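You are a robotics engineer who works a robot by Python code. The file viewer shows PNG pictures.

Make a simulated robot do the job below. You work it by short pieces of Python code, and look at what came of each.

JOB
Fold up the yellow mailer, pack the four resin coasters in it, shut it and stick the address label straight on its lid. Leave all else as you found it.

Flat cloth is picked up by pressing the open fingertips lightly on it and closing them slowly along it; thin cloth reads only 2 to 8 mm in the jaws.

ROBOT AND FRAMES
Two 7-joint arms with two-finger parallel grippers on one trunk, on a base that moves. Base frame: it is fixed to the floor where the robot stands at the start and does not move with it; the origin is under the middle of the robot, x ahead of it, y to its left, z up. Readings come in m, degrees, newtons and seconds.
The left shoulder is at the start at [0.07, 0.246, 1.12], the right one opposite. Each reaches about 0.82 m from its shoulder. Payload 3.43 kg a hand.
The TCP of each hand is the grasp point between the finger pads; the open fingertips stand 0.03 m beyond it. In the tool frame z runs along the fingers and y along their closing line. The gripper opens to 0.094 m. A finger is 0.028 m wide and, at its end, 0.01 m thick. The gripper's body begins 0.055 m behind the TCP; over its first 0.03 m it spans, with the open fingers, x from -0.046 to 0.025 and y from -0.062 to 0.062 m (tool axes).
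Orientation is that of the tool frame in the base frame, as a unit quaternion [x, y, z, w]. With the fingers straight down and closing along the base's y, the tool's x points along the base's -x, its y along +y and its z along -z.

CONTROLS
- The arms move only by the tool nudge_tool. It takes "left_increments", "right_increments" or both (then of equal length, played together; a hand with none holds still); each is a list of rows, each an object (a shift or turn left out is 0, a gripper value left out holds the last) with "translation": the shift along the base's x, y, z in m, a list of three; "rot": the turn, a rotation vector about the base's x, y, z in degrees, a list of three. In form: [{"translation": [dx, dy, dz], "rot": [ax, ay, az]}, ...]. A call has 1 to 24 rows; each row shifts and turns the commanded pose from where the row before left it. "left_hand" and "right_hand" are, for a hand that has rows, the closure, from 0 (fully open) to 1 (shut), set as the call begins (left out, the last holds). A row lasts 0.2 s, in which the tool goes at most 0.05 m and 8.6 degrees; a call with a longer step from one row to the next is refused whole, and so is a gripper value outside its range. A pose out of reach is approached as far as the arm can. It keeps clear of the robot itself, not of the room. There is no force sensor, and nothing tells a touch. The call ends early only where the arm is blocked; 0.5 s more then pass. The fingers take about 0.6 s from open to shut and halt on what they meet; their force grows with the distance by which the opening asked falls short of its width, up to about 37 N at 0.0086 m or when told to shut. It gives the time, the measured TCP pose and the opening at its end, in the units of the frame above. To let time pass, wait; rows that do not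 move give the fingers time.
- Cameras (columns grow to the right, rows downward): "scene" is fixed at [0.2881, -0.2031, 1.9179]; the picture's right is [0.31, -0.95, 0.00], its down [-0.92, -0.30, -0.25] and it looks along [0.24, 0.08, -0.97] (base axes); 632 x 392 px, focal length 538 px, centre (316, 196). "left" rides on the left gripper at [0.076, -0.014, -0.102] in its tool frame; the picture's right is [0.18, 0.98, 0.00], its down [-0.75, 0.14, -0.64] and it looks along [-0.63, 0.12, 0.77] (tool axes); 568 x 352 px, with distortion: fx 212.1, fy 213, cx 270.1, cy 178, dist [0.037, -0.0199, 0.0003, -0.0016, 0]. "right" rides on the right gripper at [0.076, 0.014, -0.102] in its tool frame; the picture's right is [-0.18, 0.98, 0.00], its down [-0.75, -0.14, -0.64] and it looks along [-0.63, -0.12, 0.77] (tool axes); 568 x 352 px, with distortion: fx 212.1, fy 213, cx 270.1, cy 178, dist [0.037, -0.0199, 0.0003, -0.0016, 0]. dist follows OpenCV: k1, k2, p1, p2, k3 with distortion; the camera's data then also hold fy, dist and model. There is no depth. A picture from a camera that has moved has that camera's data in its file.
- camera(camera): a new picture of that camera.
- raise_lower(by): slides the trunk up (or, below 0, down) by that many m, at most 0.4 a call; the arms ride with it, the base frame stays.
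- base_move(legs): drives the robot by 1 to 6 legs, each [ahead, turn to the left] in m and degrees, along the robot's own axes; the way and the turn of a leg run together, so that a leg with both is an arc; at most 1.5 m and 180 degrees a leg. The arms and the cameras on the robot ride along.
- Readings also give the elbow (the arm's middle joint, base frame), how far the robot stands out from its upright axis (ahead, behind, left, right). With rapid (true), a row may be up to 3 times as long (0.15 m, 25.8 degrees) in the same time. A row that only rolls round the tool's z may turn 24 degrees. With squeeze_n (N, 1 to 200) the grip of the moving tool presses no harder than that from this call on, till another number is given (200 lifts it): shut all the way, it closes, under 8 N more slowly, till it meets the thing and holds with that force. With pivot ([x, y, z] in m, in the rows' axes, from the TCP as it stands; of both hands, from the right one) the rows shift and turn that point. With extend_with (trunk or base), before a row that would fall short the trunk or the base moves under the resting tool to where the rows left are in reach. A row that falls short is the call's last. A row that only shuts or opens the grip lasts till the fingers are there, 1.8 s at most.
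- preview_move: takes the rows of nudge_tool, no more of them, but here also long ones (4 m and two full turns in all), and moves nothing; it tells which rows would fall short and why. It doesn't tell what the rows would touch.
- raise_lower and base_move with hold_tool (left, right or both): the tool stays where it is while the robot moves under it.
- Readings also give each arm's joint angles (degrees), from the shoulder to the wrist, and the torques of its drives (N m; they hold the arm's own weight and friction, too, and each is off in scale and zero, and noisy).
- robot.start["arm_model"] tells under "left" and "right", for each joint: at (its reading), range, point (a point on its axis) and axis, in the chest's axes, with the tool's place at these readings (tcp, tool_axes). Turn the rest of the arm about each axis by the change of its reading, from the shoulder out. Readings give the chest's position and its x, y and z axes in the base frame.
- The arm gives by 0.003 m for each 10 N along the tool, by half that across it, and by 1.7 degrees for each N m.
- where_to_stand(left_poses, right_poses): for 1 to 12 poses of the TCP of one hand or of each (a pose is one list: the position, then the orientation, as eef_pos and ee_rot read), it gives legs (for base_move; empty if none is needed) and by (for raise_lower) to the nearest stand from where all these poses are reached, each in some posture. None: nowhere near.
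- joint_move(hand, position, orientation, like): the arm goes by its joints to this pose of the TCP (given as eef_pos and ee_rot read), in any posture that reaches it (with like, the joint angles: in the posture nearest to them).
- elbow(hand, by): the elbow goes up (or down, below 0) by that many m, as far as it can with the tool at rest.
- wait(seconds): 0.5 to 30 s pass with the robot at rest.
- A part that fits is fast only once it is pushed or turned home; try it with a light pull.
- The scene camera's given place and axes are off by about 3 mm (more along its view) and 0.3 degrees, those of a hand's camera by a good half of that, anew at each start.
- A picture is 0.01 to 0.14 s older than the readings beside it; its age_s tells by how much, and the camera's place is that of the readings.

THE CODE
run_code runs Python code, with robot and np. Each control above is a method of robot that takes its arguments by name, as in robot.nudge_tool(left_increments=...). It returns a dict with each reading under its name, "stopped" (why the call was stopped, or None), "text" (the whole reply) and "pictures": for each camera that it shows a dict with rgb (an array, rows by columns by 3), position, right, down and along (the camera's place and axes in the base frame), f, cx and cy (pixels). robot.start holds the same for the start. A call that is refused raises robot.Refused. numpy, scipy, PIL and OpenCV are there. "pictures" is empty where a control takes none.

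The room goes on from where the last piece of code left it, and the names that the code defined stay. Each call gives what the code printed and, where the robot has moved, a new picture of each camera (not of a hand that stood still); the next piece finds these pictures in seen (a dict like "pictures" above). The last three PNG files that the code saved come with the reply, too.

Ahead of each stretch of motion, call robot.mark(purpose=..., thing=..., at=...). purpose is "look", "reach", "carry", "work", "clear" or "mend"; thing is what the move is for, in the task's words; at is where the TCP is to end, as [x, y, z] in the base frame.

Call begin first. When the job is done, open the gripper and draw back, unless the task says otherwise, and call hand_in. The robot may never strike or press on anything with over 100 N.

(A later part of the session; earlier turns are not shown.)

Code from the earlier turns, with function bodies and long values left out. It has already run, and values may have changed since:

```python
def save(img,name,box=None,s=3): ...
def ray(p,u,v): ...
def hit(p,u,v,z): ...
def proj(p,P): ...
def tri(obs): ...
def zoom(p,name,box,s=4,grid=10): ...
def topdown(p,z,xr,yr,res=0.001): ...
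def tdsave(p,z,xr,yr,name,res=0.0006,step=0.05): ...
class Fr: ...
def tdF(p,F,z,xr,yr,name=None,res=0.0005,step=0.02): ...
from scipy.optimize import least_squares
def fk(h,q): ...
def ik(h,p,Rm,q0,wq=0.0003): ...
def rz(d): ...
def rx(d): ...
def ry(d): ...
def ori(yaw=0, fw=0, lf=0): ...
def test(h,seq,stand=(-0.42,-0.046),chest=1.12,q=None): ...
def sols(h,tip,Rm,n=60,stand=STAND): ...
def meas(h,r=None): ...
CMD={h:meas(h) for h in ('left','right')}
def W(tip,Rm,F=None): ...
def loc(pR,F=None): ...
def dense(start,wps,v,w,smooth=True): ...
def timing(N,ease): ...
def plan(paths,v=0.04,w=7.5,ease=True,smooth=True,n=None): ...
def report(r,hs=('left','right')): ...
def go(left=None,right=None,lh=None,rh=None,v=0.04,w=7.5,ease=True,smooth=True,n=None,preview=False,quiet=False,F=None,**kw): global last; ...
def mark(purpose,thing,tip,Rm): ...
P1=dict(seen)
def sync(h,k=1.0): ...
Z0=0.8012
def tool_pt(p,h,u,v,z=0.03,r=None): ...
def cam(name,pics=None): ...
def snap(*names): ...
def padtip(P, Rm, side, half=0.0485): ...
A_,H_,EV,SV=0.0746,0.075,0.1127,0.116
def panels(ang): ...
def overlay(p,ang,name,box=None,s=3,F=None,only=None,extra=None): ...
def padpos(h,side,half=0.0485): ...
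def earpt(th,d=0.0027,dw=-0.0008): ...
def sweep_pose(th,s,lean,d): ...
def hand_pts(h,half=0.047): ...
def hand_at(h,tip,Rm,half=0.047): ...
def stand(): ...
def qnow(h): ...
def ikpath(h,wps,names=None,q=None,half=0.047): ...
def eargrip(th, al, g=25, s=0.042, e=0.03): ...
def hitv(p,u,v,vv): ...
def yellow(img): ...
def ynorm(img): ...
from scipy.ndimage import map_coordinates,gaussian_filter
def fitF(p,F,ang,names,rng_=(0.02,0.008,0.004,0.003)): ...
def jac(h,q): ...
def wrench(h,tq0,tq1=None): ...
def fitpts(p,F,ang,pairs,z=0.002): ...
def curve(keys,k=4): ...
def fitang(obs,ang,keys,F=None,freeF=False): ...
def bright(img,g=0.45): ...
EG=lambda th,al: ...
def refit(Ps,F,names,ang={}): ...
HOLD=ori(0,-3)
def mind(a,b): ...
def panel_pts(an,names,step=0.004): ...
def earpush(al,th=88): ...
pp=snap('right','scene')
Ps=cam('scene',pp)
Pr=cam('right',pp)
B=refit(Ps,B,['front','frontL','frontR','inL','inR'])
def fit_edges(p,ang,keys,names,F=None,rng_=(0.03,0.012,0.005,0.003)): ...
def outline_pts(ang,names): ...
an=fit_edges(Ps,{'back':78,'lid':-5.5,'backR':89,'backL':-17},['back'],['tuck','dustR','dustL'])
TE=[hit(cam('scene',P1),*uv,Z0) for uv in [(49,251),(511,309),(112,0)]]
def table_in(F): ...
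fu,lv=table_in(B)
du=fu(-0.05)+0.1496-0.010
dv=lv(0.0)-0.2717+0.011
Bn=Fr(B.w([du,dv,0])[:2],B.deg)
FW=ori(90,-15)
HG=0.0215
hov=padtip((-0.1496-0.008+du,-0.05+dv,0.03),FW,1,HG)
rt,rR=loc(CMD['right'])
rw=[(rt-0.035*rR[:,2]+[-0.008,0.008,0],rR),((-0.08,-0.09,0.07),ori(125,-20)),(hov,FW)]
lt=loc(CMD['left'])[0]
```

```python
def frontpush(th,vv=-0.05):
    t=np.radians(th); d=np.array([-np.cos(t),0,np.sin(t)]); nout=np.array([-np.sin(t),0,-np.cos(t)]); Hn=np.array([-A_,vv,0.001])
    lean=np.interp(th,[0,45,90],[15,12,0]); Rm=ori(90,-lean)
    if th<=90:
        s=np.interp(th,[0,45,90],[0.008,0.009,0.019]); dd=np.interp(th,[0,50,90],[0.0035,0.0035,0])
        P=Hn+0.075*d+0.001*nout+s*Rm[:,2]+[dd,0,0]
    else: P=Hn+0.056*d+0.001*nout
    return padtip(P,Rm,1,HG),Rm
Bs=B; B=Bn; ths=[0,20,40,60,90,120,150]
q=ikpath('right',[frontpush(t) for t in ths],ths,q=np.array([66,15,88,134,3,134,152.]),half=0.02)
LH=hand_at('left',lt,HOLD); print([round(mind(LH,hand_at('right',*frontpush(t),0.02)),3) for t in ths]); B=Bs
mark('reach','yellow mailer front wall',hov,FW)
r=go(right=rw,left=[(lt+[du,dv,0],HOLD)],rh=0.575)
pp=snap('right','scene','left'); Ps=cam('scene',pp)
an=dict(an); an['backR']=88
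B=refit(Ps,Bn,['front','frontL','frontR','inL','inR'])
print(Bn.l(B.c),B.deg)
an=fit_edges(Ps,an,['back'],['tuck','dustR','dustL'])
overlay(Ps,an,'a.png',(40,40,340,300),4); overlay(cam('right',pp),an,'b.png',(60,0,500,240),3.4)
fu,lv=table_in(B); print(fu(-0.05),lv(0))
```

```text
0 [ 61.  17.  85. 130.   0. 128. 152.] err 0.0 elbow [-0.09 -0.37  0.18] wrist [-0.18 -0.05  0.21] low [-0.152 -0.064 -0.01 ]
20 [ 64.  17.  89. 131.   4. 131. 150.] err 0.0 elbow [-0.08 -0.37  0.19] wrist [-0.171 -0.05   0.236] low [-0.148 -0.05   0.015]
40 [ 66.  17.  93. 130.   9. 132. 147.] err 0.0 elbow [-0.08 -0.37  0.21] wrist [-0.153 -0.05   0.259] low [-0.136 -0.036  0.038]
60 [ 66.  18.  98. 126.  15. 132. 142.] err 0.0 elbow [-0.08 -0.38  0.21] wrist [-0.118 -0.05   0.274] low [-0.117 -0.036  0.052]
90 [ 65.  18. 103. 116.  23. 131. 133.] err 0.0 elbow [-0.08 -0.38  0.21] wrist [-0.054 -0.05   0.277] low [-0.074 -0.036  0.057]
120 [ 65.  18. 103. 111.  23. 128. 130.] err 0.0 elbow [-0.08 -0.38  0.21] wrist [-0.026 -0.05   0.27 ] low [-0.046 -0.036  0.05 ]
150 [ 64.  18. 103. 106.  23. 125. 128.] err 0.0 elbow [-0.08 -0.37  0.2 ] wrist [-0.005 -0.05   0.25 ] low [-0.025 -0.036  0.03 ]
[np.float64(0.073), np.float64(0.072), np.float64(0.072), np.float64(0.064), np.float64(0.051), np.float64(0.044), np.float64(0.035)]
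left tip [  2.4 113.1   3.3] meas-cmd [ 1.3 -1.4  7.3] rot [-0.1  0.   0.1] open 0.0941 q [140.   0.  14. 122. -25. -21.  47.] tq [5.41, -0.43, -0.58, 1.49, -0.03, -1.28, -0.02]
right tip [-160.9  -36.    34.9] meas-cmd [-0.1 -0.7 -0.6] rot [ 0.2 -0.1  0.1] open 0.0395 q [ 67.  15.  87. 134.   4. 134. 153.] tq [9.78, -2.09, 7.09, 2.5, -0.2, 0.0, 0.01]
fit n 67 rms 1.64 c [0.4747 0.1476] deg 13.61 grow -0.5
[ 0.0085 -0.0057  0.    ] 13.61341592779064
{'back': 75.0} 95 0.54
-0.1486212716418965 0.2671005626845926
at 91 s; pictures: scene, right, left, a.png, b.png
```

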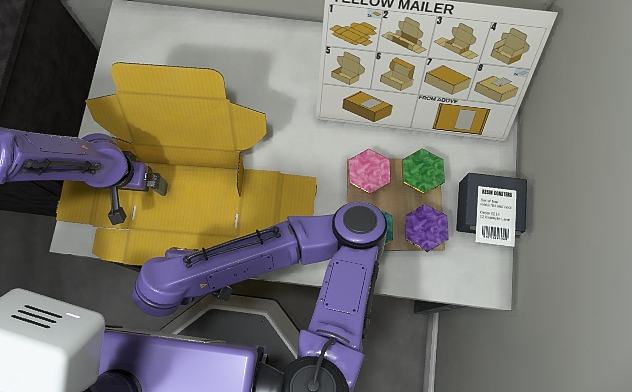

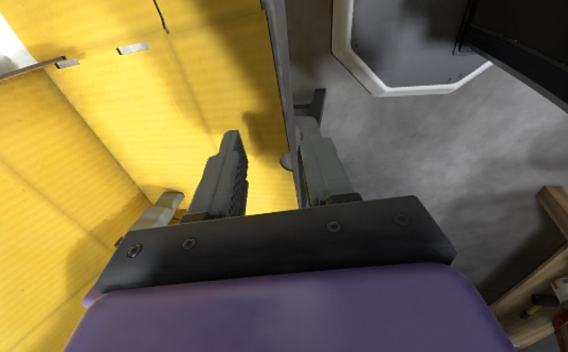

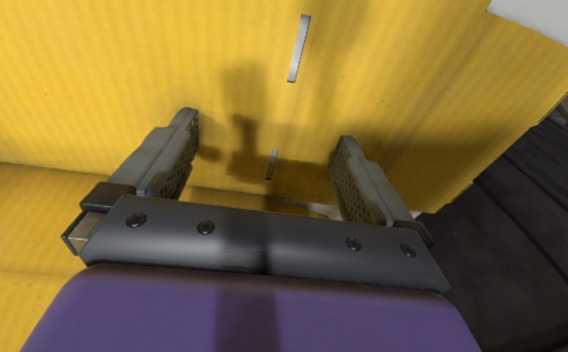

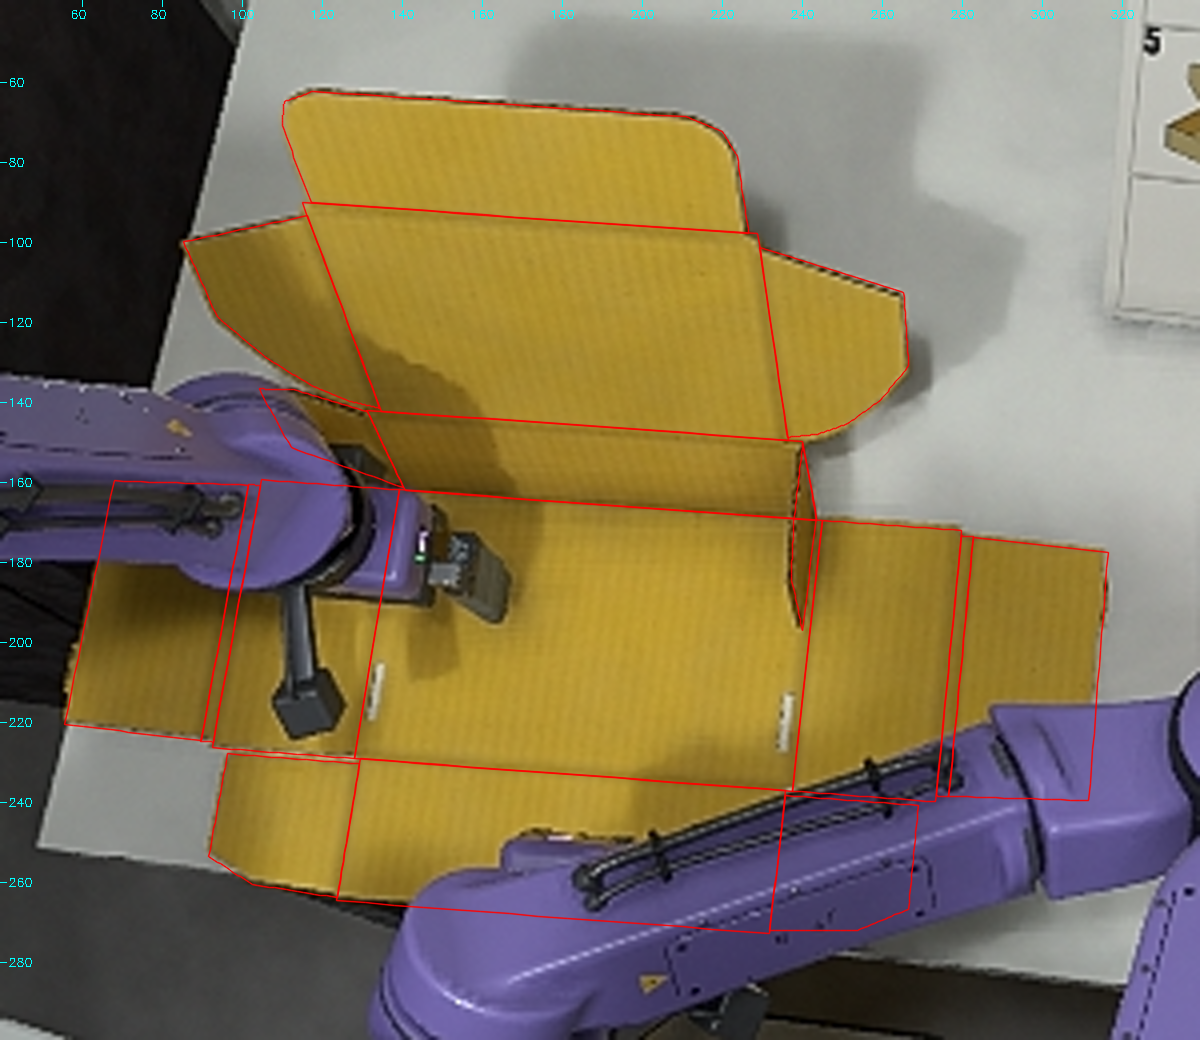

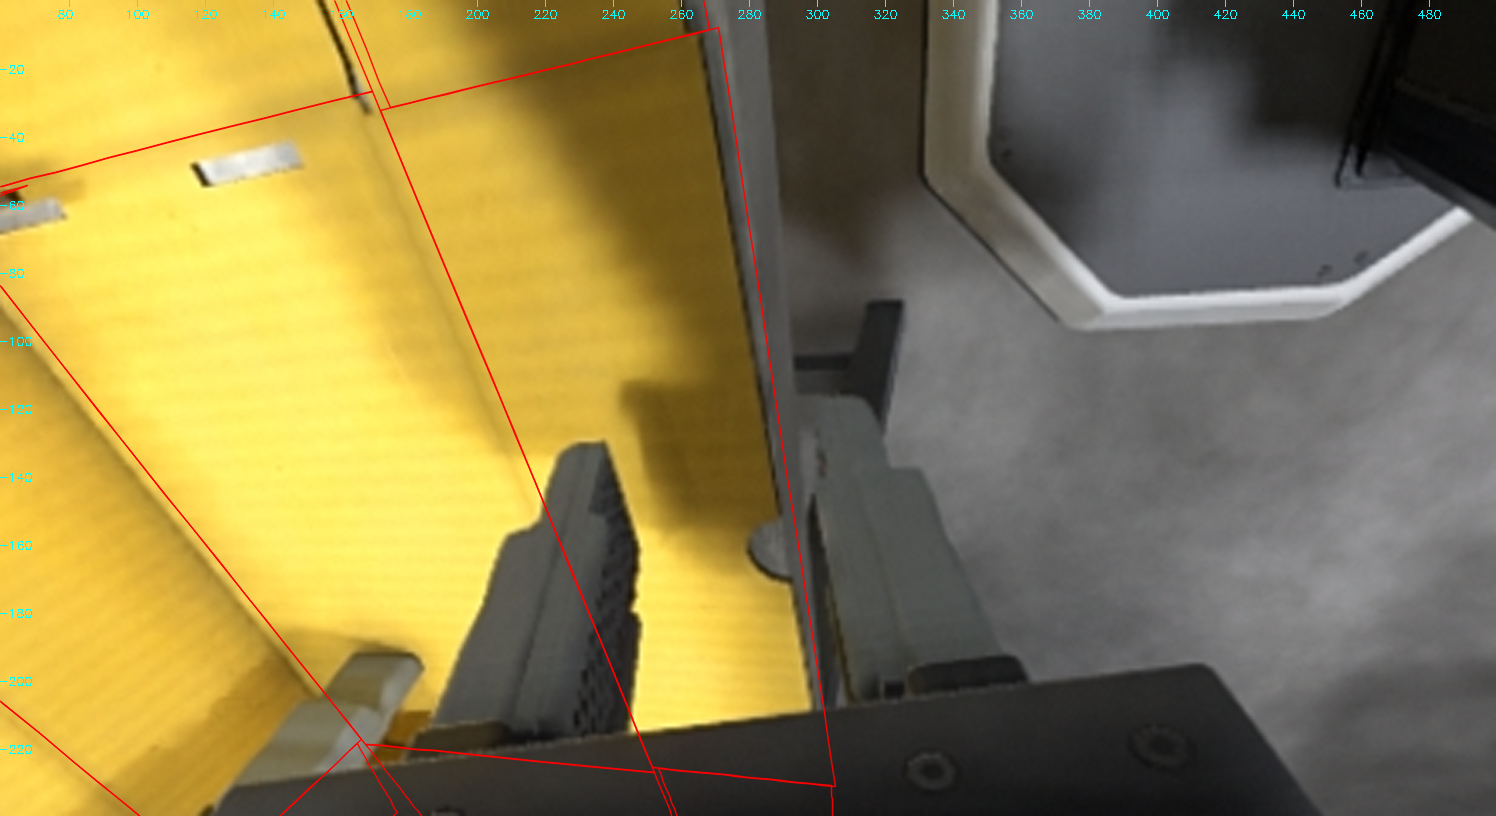

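```python
lt=loc(CMD['left'])[0]; HOLD=loc(CMD['left'])[1]
mark('work','yellow mailer',lt+[-0.011,0.004,0],HOLD)
pre=padtip((-0.1496-0.022,-0.045,0.012),FW,1,HG)
r=go(left=[(lt+[-0.0145,0.0055,0],HOLD),(lt+[-0.011,0.004,0],HOLD)],right=[(pre,FW)],v=0.006)
pp=snap('right','scene','left'); Ps=cam('scene',pp)
Bs=refit(Ps,Fr(B.w([-0.012,0.005,0])[:2],B.deg),['front','frontL','frontR','inL','inR'])
print(B.l(Bs.c),Bs.deg); B=Bs
def slots(): return {('s%d%d'%(a,b)):np.array([(a*0.024,b*0.1073,0.002),(a*0.0545,b*0.1073,0.002),(a*0.0545,b*0.112,0.002),(a*0.024,b*0.112,0.002)]) for a in (1,-1) for b in (1,-1)}
overlay(cam('left',pp),an,'a.png',(100,0,540,240),3.4,extra=slots()); overlay(cam('right',pp),an,'b.png',(0,0,440,240),3.4,extra=slots())
fu,lv=table_in(B); print(fu(-0.05),lv(0))
```

```text
left tip [  6.1 107.8   3.3] meas-cmd [-1.2 -1.4  7.3] rot [-0.1  0.   0.1] open 0.0941 q [142.  -0.  13. 125. -26. -19.  47.] tq [6.06, -0.07, 0.78, -0.23, -0.09, -0.13, 0.01]
right tip [-150.3  -45.9   17.4] meas-cmd [ 0.6 -0.9 -0.2] rot [ 0.2 -0.2 -0.3] open 0.0395 q [ 65.  16.  85. 134.   2. 131. 154.] tq [8.94, -2.22, 6.53, 3.44, -0.24, -0.05, 0.0]
fit n 64 rms 1.31 c [0.4638 0.1498] deg 14.3 grow -0.3
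[-0.01    0.0047  0.    ] 14.302214218614287
-0.13904933084651494 0.2630828833177053
at 92 s; pictures: scene, right, left, a.png, b.png
```

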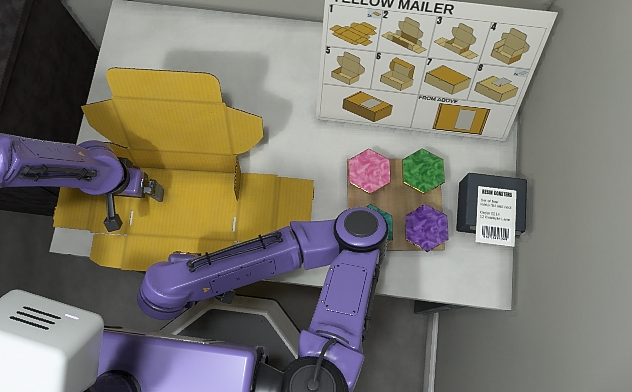

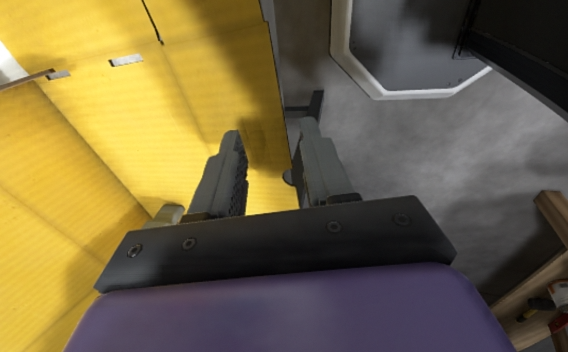

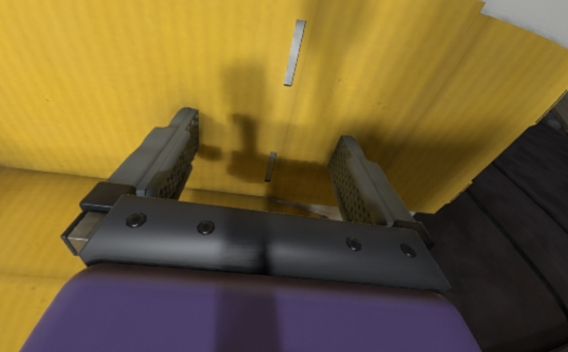

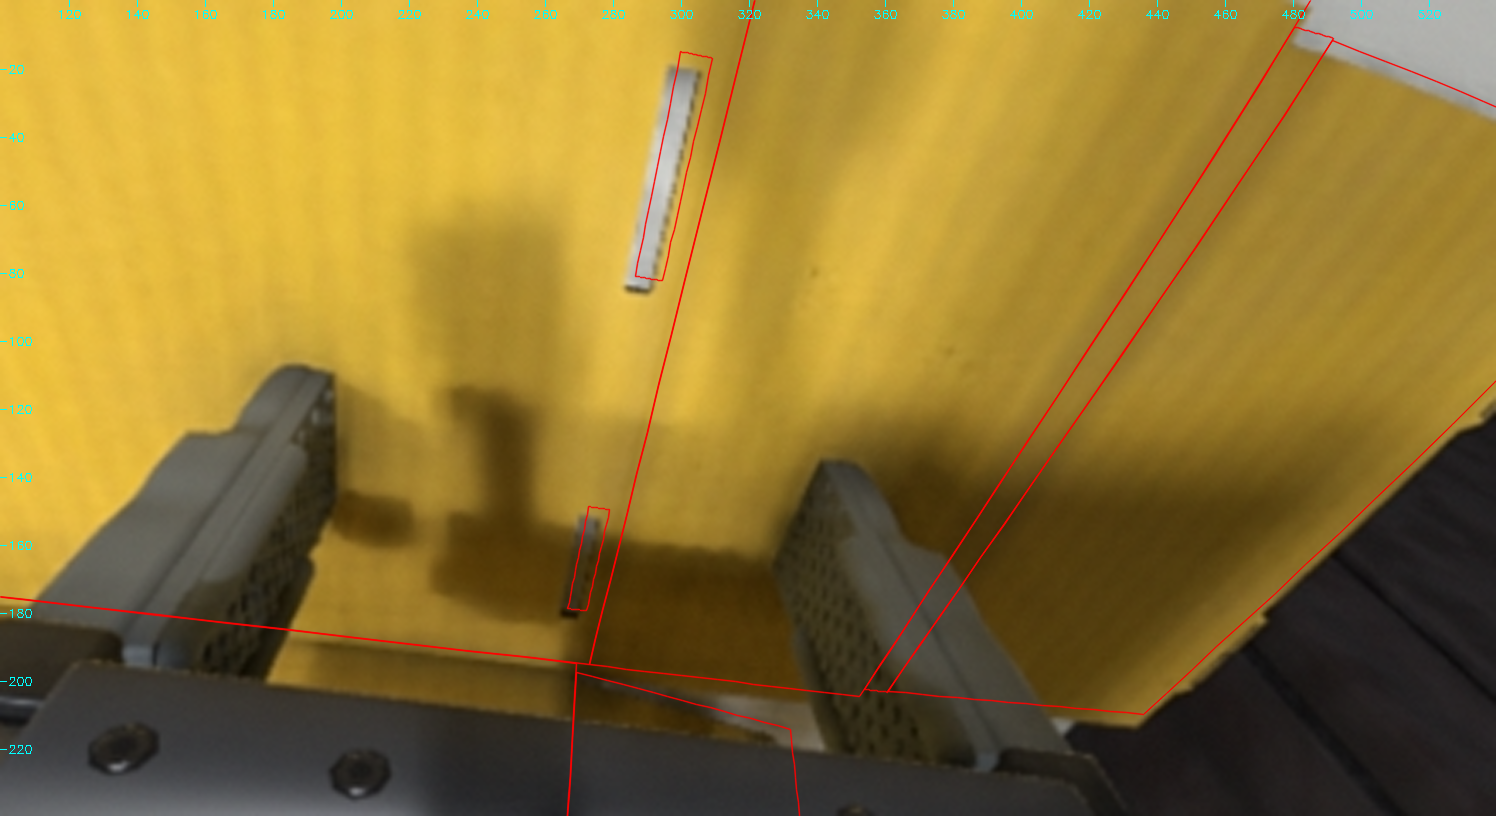

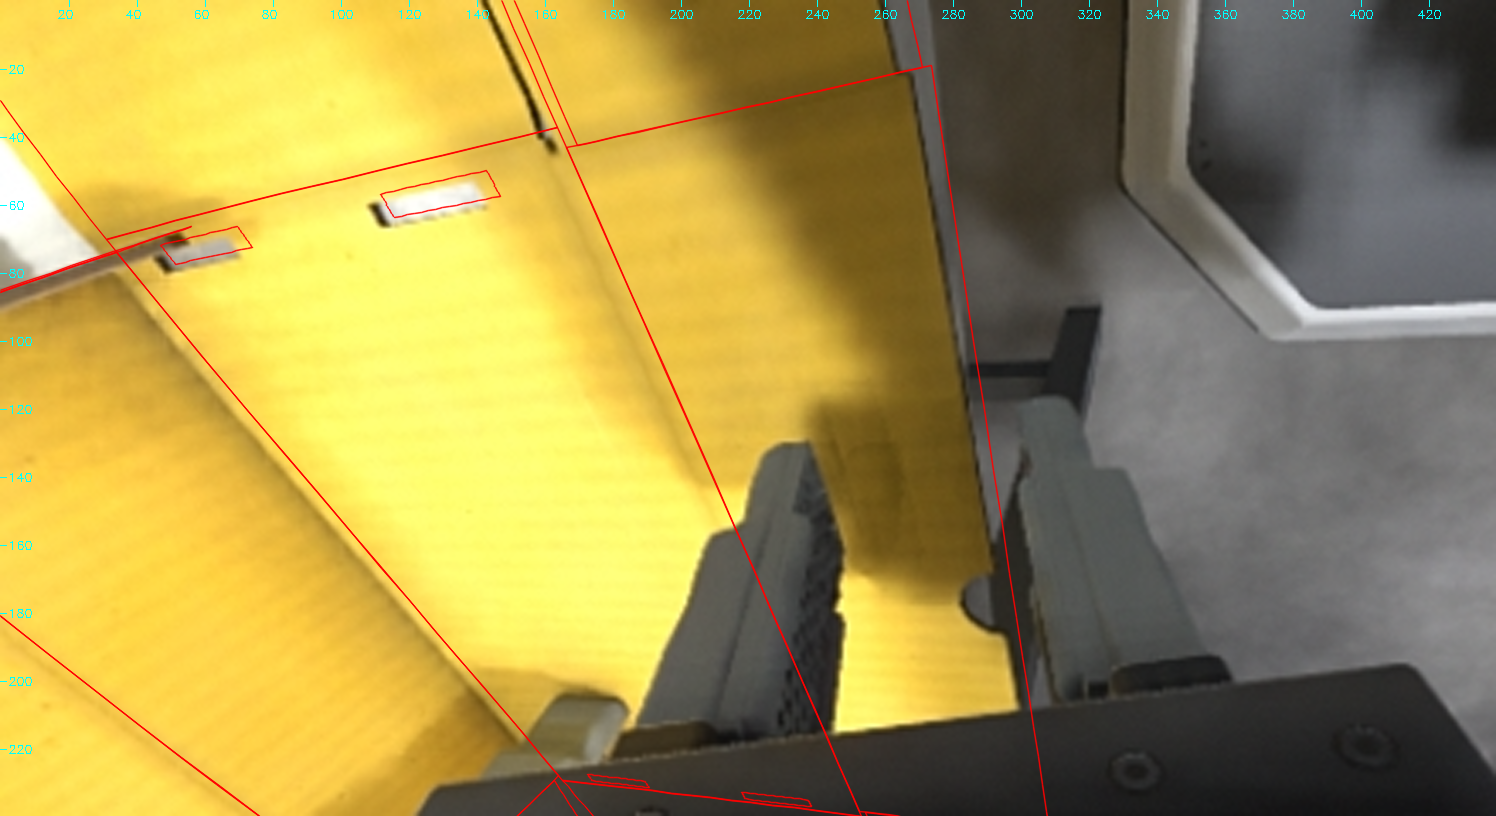

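```python
B=Fr(B.w([0.003,0.0,0])[:2],B.deg)
print(loc(meas('left'))[0])
t0,R_=frontpush(0)
wp=[(t0+[-0.012,0,0.004],R_),(t0+[-0.007,0,0],R_),(t0,R_)]+[frontpush(t) for t in np.arange(5,61,5)]
mark('work','yellow mailer front wall',*wp[-1])
r=go(right=wp,v=0.011); report(r,['left'])
pp=snap('right','scene','left'); an['front']=60
overlay(cam('right',pp),an,'b.png',(60,0,460,240),3.4,extra=slots()); overlay(cam('scene',pp),an,'a.png',(40,100,340,300),4)
```

```text
[0.0144 0.103  0.0033]
right tip [-87.7 -49.9  56.5] meas-cmd [-0.4  0.1  0.2] rot [0.2 0.5 0.2] open 0.0404 q [ 67.  19.  98. 127.  17. 130. 141.] tq [11.42, 0.53, 8.41, 0.61, -1.14, -0.63, 0.05]
left tip [ 13.6 104.4   1.8] meas-cmd [-2.   0.   5.8] rot [-0.2 -0.3  0.8] open 0.0941 q [142.  -0.  13. 125. -26. -19.  47.] tq [4.92, -0.32, 1.8, 0.65, -0.16, -0.6, -0.29]
at 95 s; pictures: scene, right, b.png, a.png
```

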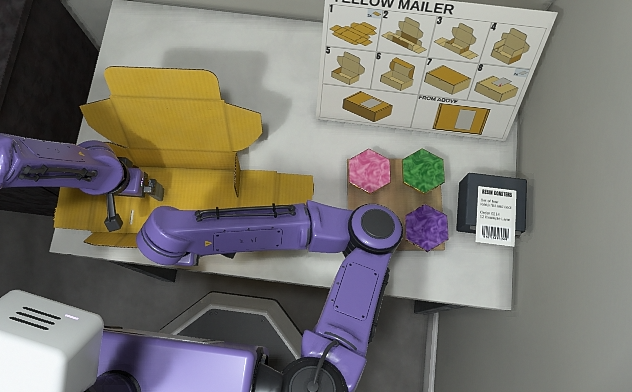

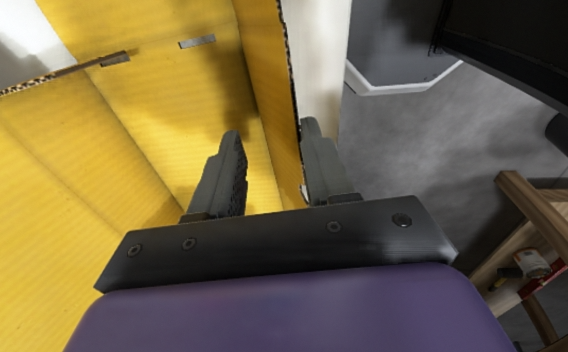

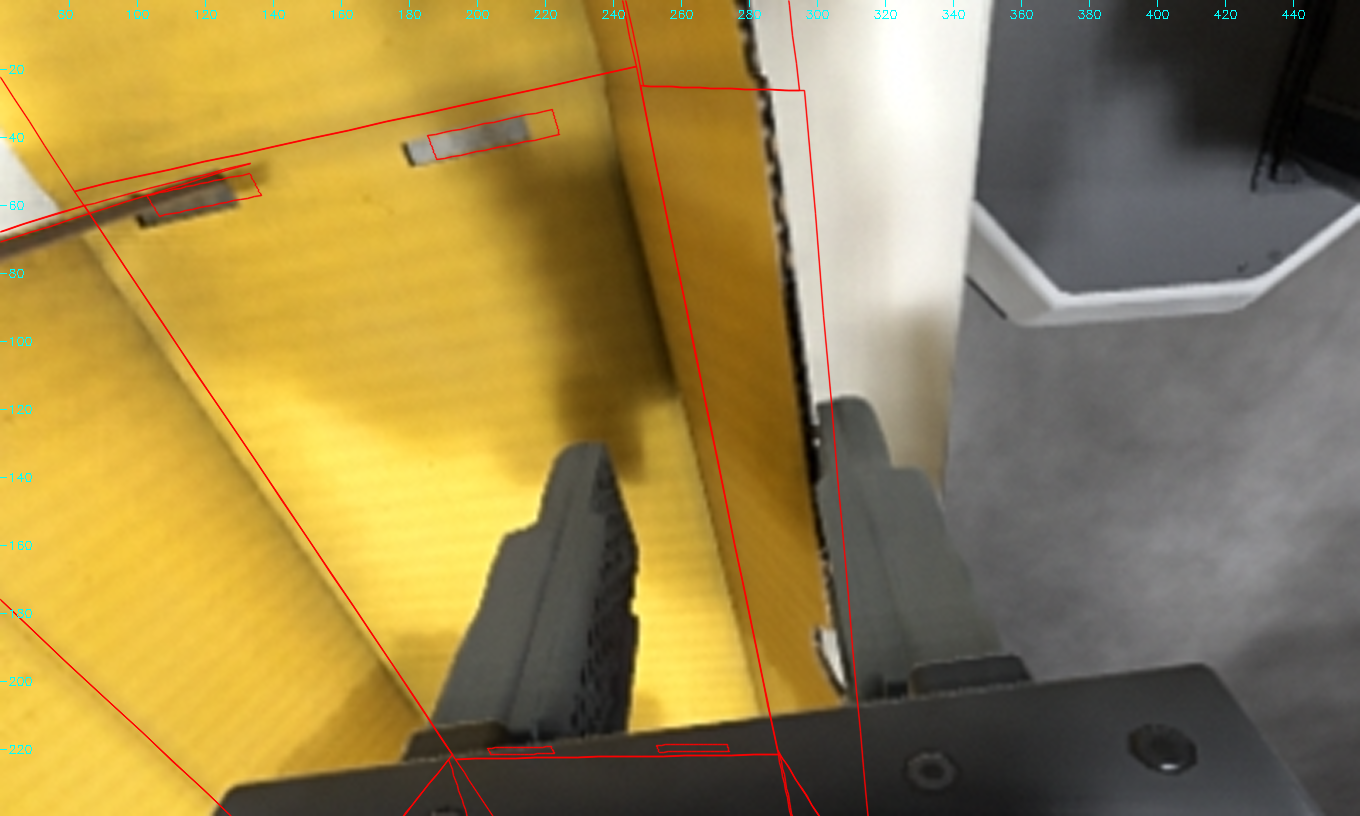

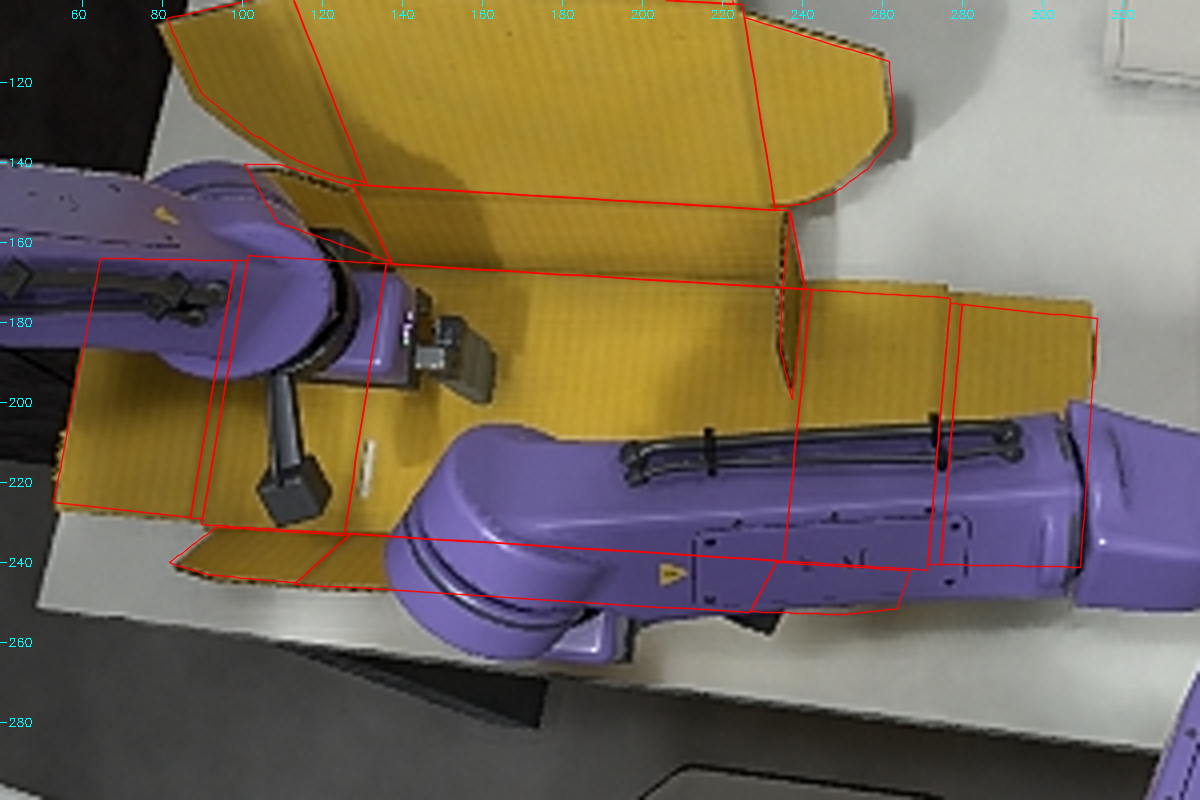

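```python
def rotF(F,c,deg):
    cw=F.w([c[0],c[1],0]); return Fr((cw+rz(deg)@(F.c-cw))[:2],F.deg+deg)
B=rotF(B,(0.014,0.103),1.5)
lt,HOLD=loc(CMD['left'])
wp=[frontpush(t) for t in np.arange(67,131,7)]
mark('work','yellow mailer front wall',*wp[-1])
r=go(left=[(lt+[0,0,-0.003],HOLD)],n=1,quiet=True)
r=go(right=wp,v=0.013); report(r,['left'])
pp=snap('right','scene','left'); an['front']=130
overlay(cam('right',pp),an,'b.png',(0,0,460,240),3,extra=slots()); overlay(cam('scene',pp),an,'a.png',(40,100,340,300),4); overlay(cam('left',pp),an,'c.png',(0,0,568,240),2.5,extra=slots())
```

```text
right tip [-20.7 -49.8  43.9] meas-cmd [-2.9  0.2 -0.6] rot [-0.1  0.1 -0.1] open 0.0402 q [ 67.  18. 102. 108.  26. 125. 127.] tq [13.17, -0.36, 8.62, 1.53, -0.87, -0.6, 0.03]
left tip [ 13.5 104.4   1.7] meas-cmd [-2.1  0.1  8.7] rot [-0.2 -0.2  0.7] open 0.0941 q [142.  -0.  13. 125. -26. -19.  47.] tq [3.55, -0.91, 1.66, 1.41, -0.12, -0.47, -0.3]
at 97 s; pictures: scene, right, b.png, a.png, c.png
```

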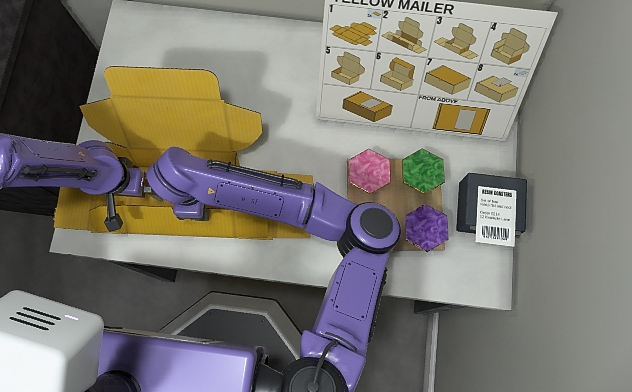

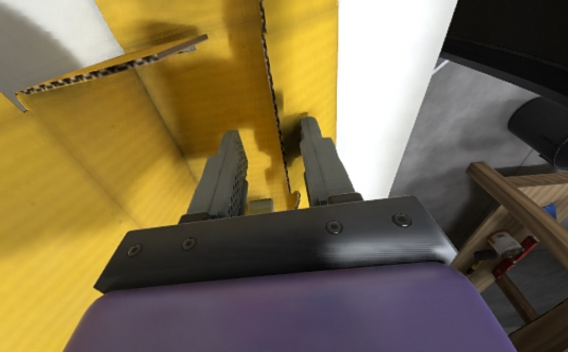

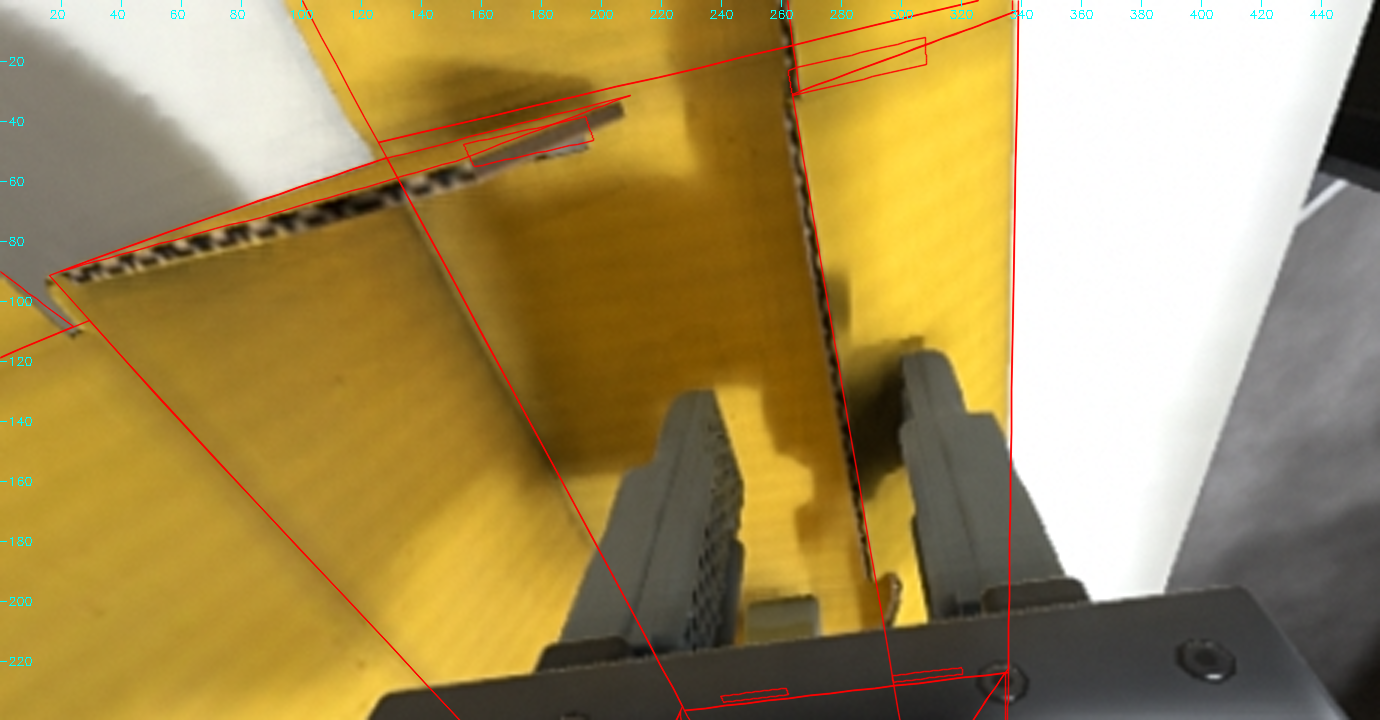

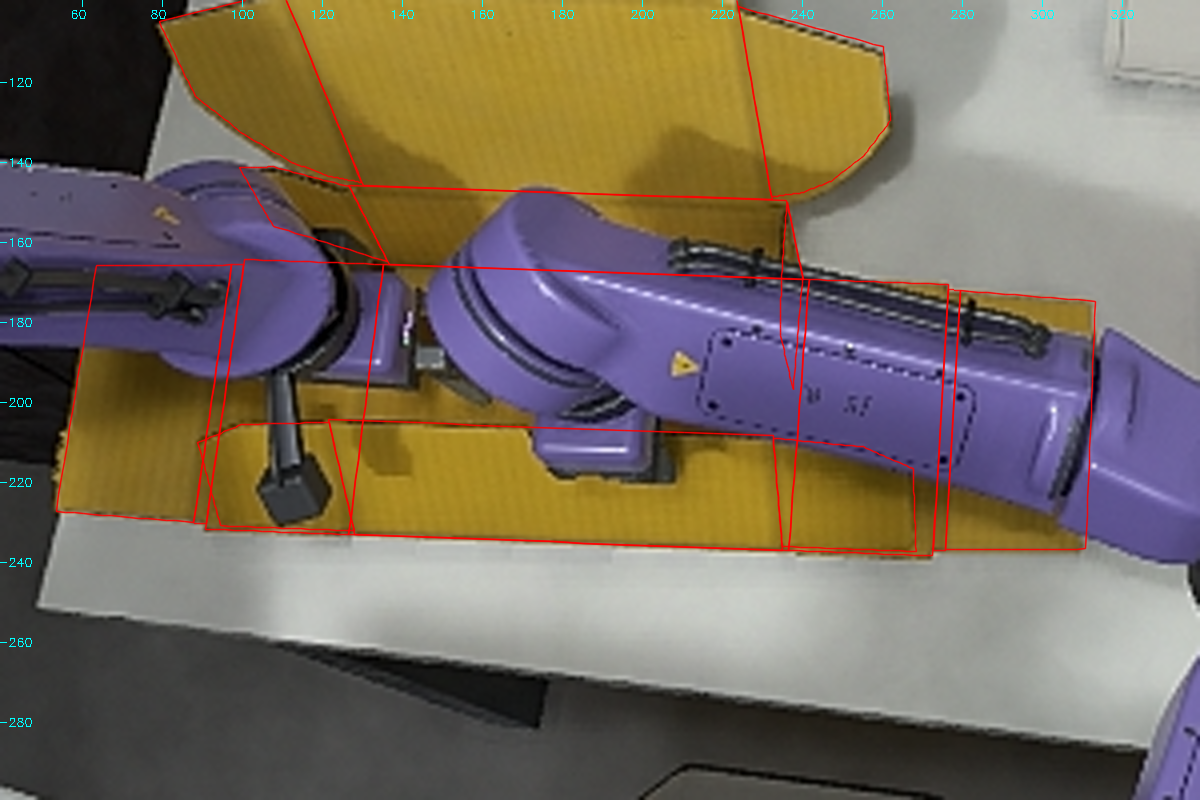

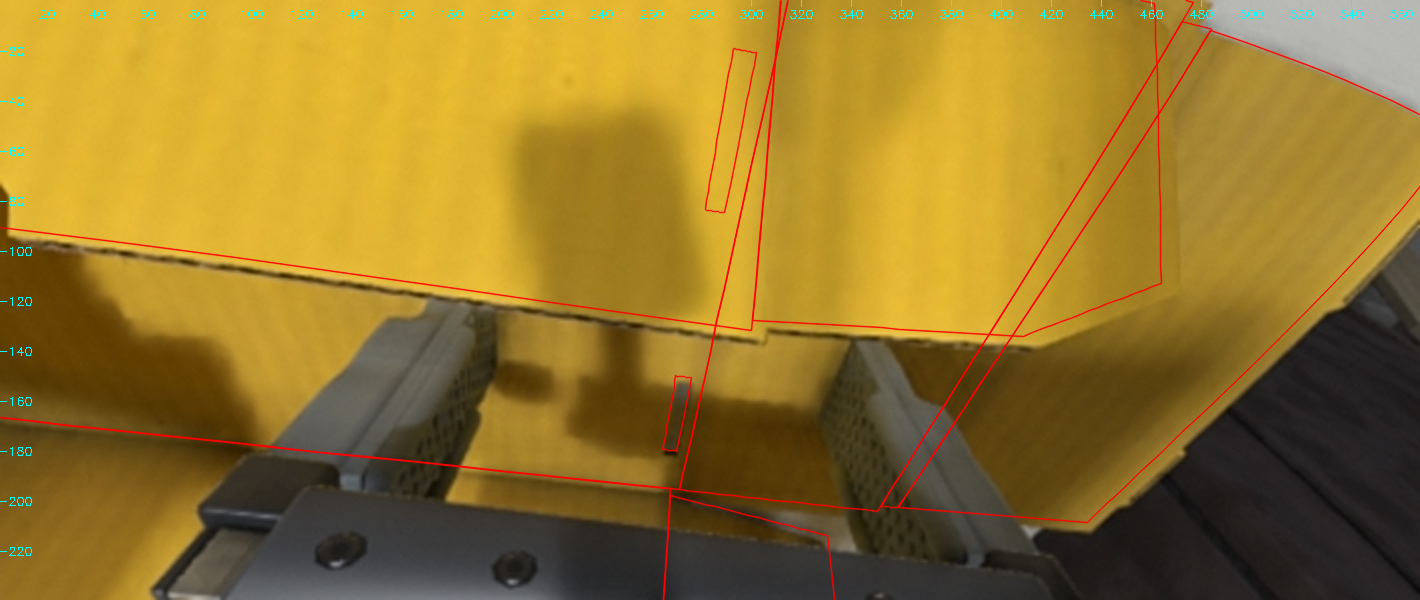

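```python
lt,HOLD=loc(CMD['left']); HOLD=ry(5)@HOLD
wp=[frontpush(t) for t in (138,146,152,157)]
mark('work','yellow mailer front wall',*wp[-1])
r=go(right=wp,left=[(lt+[0,0,0.002],HOLD)],v=0.007)
pp=snap('right','scene','left'); an['front']=153
overlay(cam('right',pp),an,'b.png',(100,0,460,240),3.5,extra=slots()); overlay(cam('scene',pp),an,'a.png',(40,100,340,300),4); overlay(cam('left',pp),an,'c.png',(0,0,568,240),2.5,extra=slots())
```

```text
left tip [ 13.5 103.6   1.9] meas-cmd [-2.1 -0.7  6.9] rot [ 0.2 -0.9  0.6] open 0.0941 q [139.   4.  14. 121. -23. -27.  46.] tq [6.53, -0.12, 1.96, 1.0, 0.07, -0.7, -0.25]
right tip [ -6.8 -50.3  31.2] meas-cmd [-4.9 -0.3  7.4] rot [-0.   1.1  0.1] open 0.0409 q [ 66.  18. 102. 104.  27. 123. 125.] tq [11.01, 0.9, 5.36, -1.19, -2.36, -2.21, 0.01]
at 99 s; pictures: scene, right, left, b.png, a.png, c.png
```

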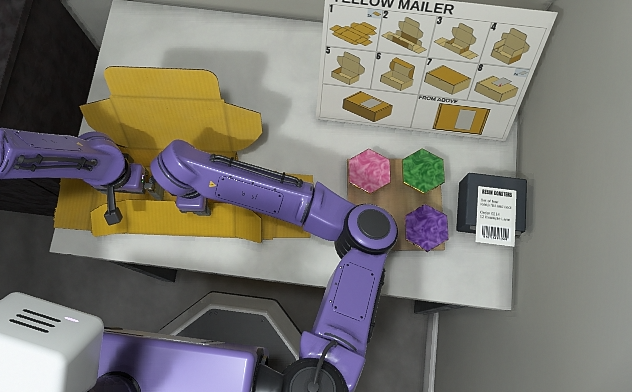

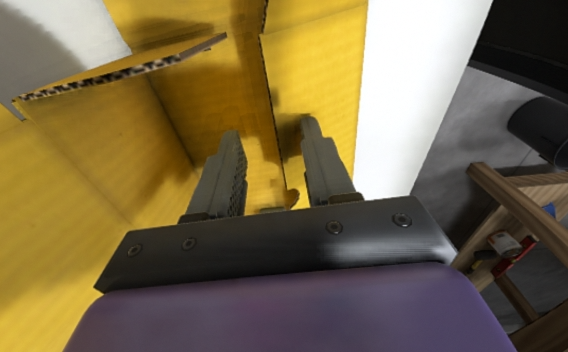

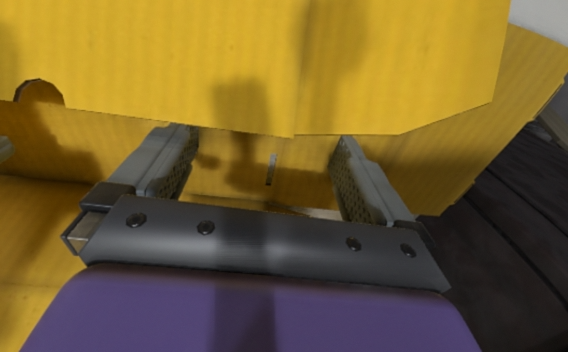

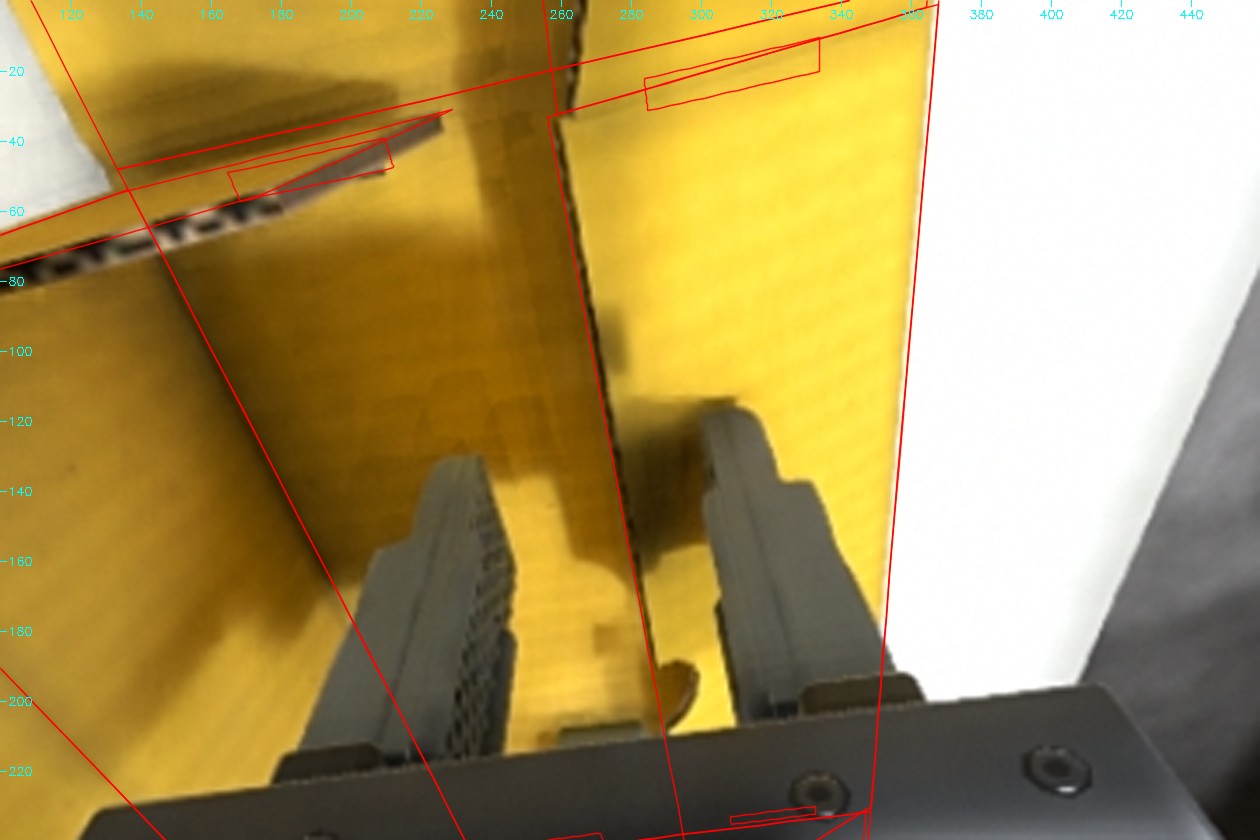

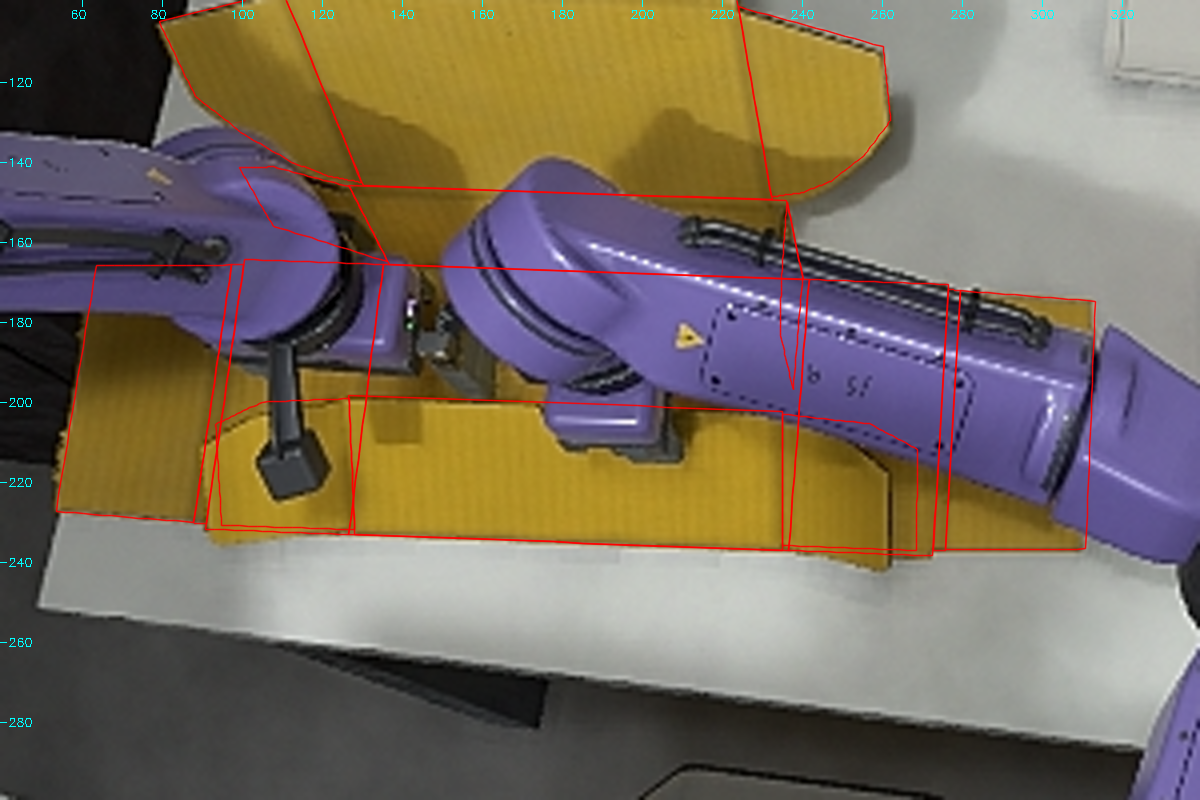

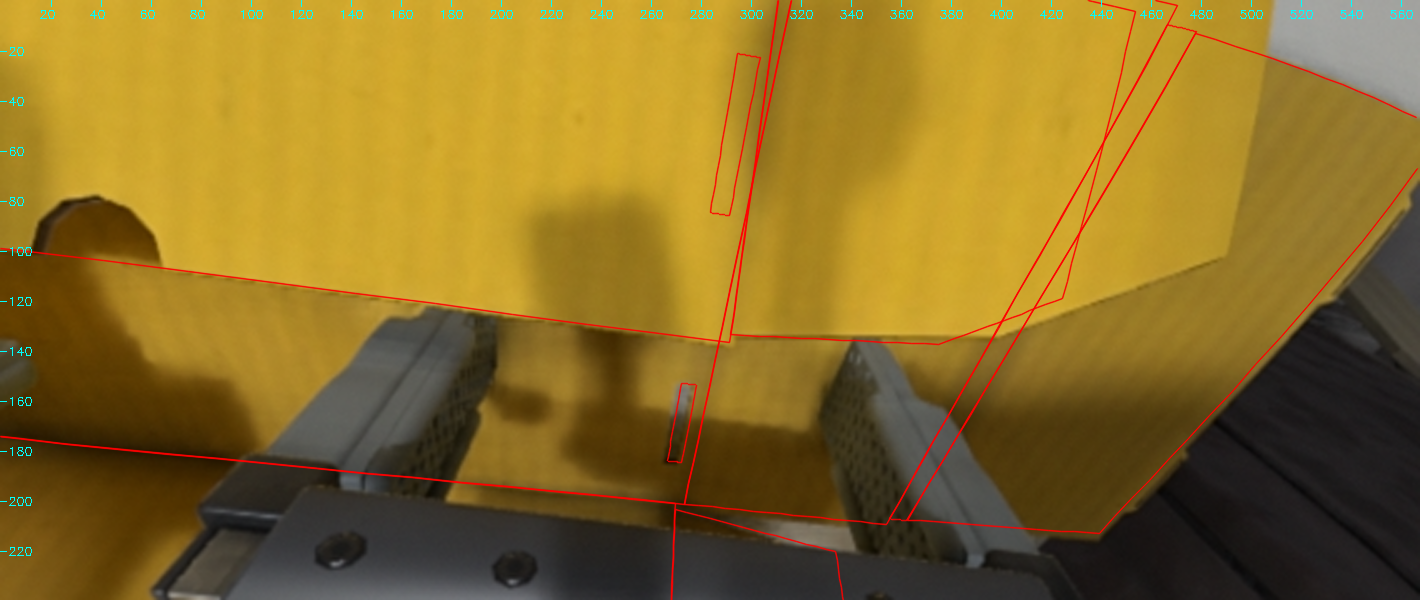

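```python
last=robot.wait(seconds=8)
E90=ori(90)
wp=[frontpush(t) for t in (148,135,120,105,92)]+[((-0.086,-0.075,0.05),E90)]
mark('clear','yellow mailer front wall',*wp[-1])
r=go(right=wp,v=0.018)
pp=snap('right','scene','left'); an['front']=84; an['frontR']=-12; an['frontL']=-12
overlay(cam('right',pp),an,'b.png',(100,0,460,240),3.5,extra=slots()); overlay(cam('scene',pp),an,'a.png',(40,100,340,300),4); overlay(cam('left',pp),an,'c.png',(0,0,568,240),2.5,extra=slots())
```

```text
right tip [-87.6 -75.2  50.7] meas-cmd [-1.6 -0.2  0.7] rot [ 0.  -0.3  0. ] open 0.0397 q [ 65.  25. 101. 125.  25. 128. 134.] tq [11.22, -0.92, 7.43, 2.46, 0.03, 0.14, 0.05]
at 111 s; pictures: scene, right, b.png, a.png, c.png
```

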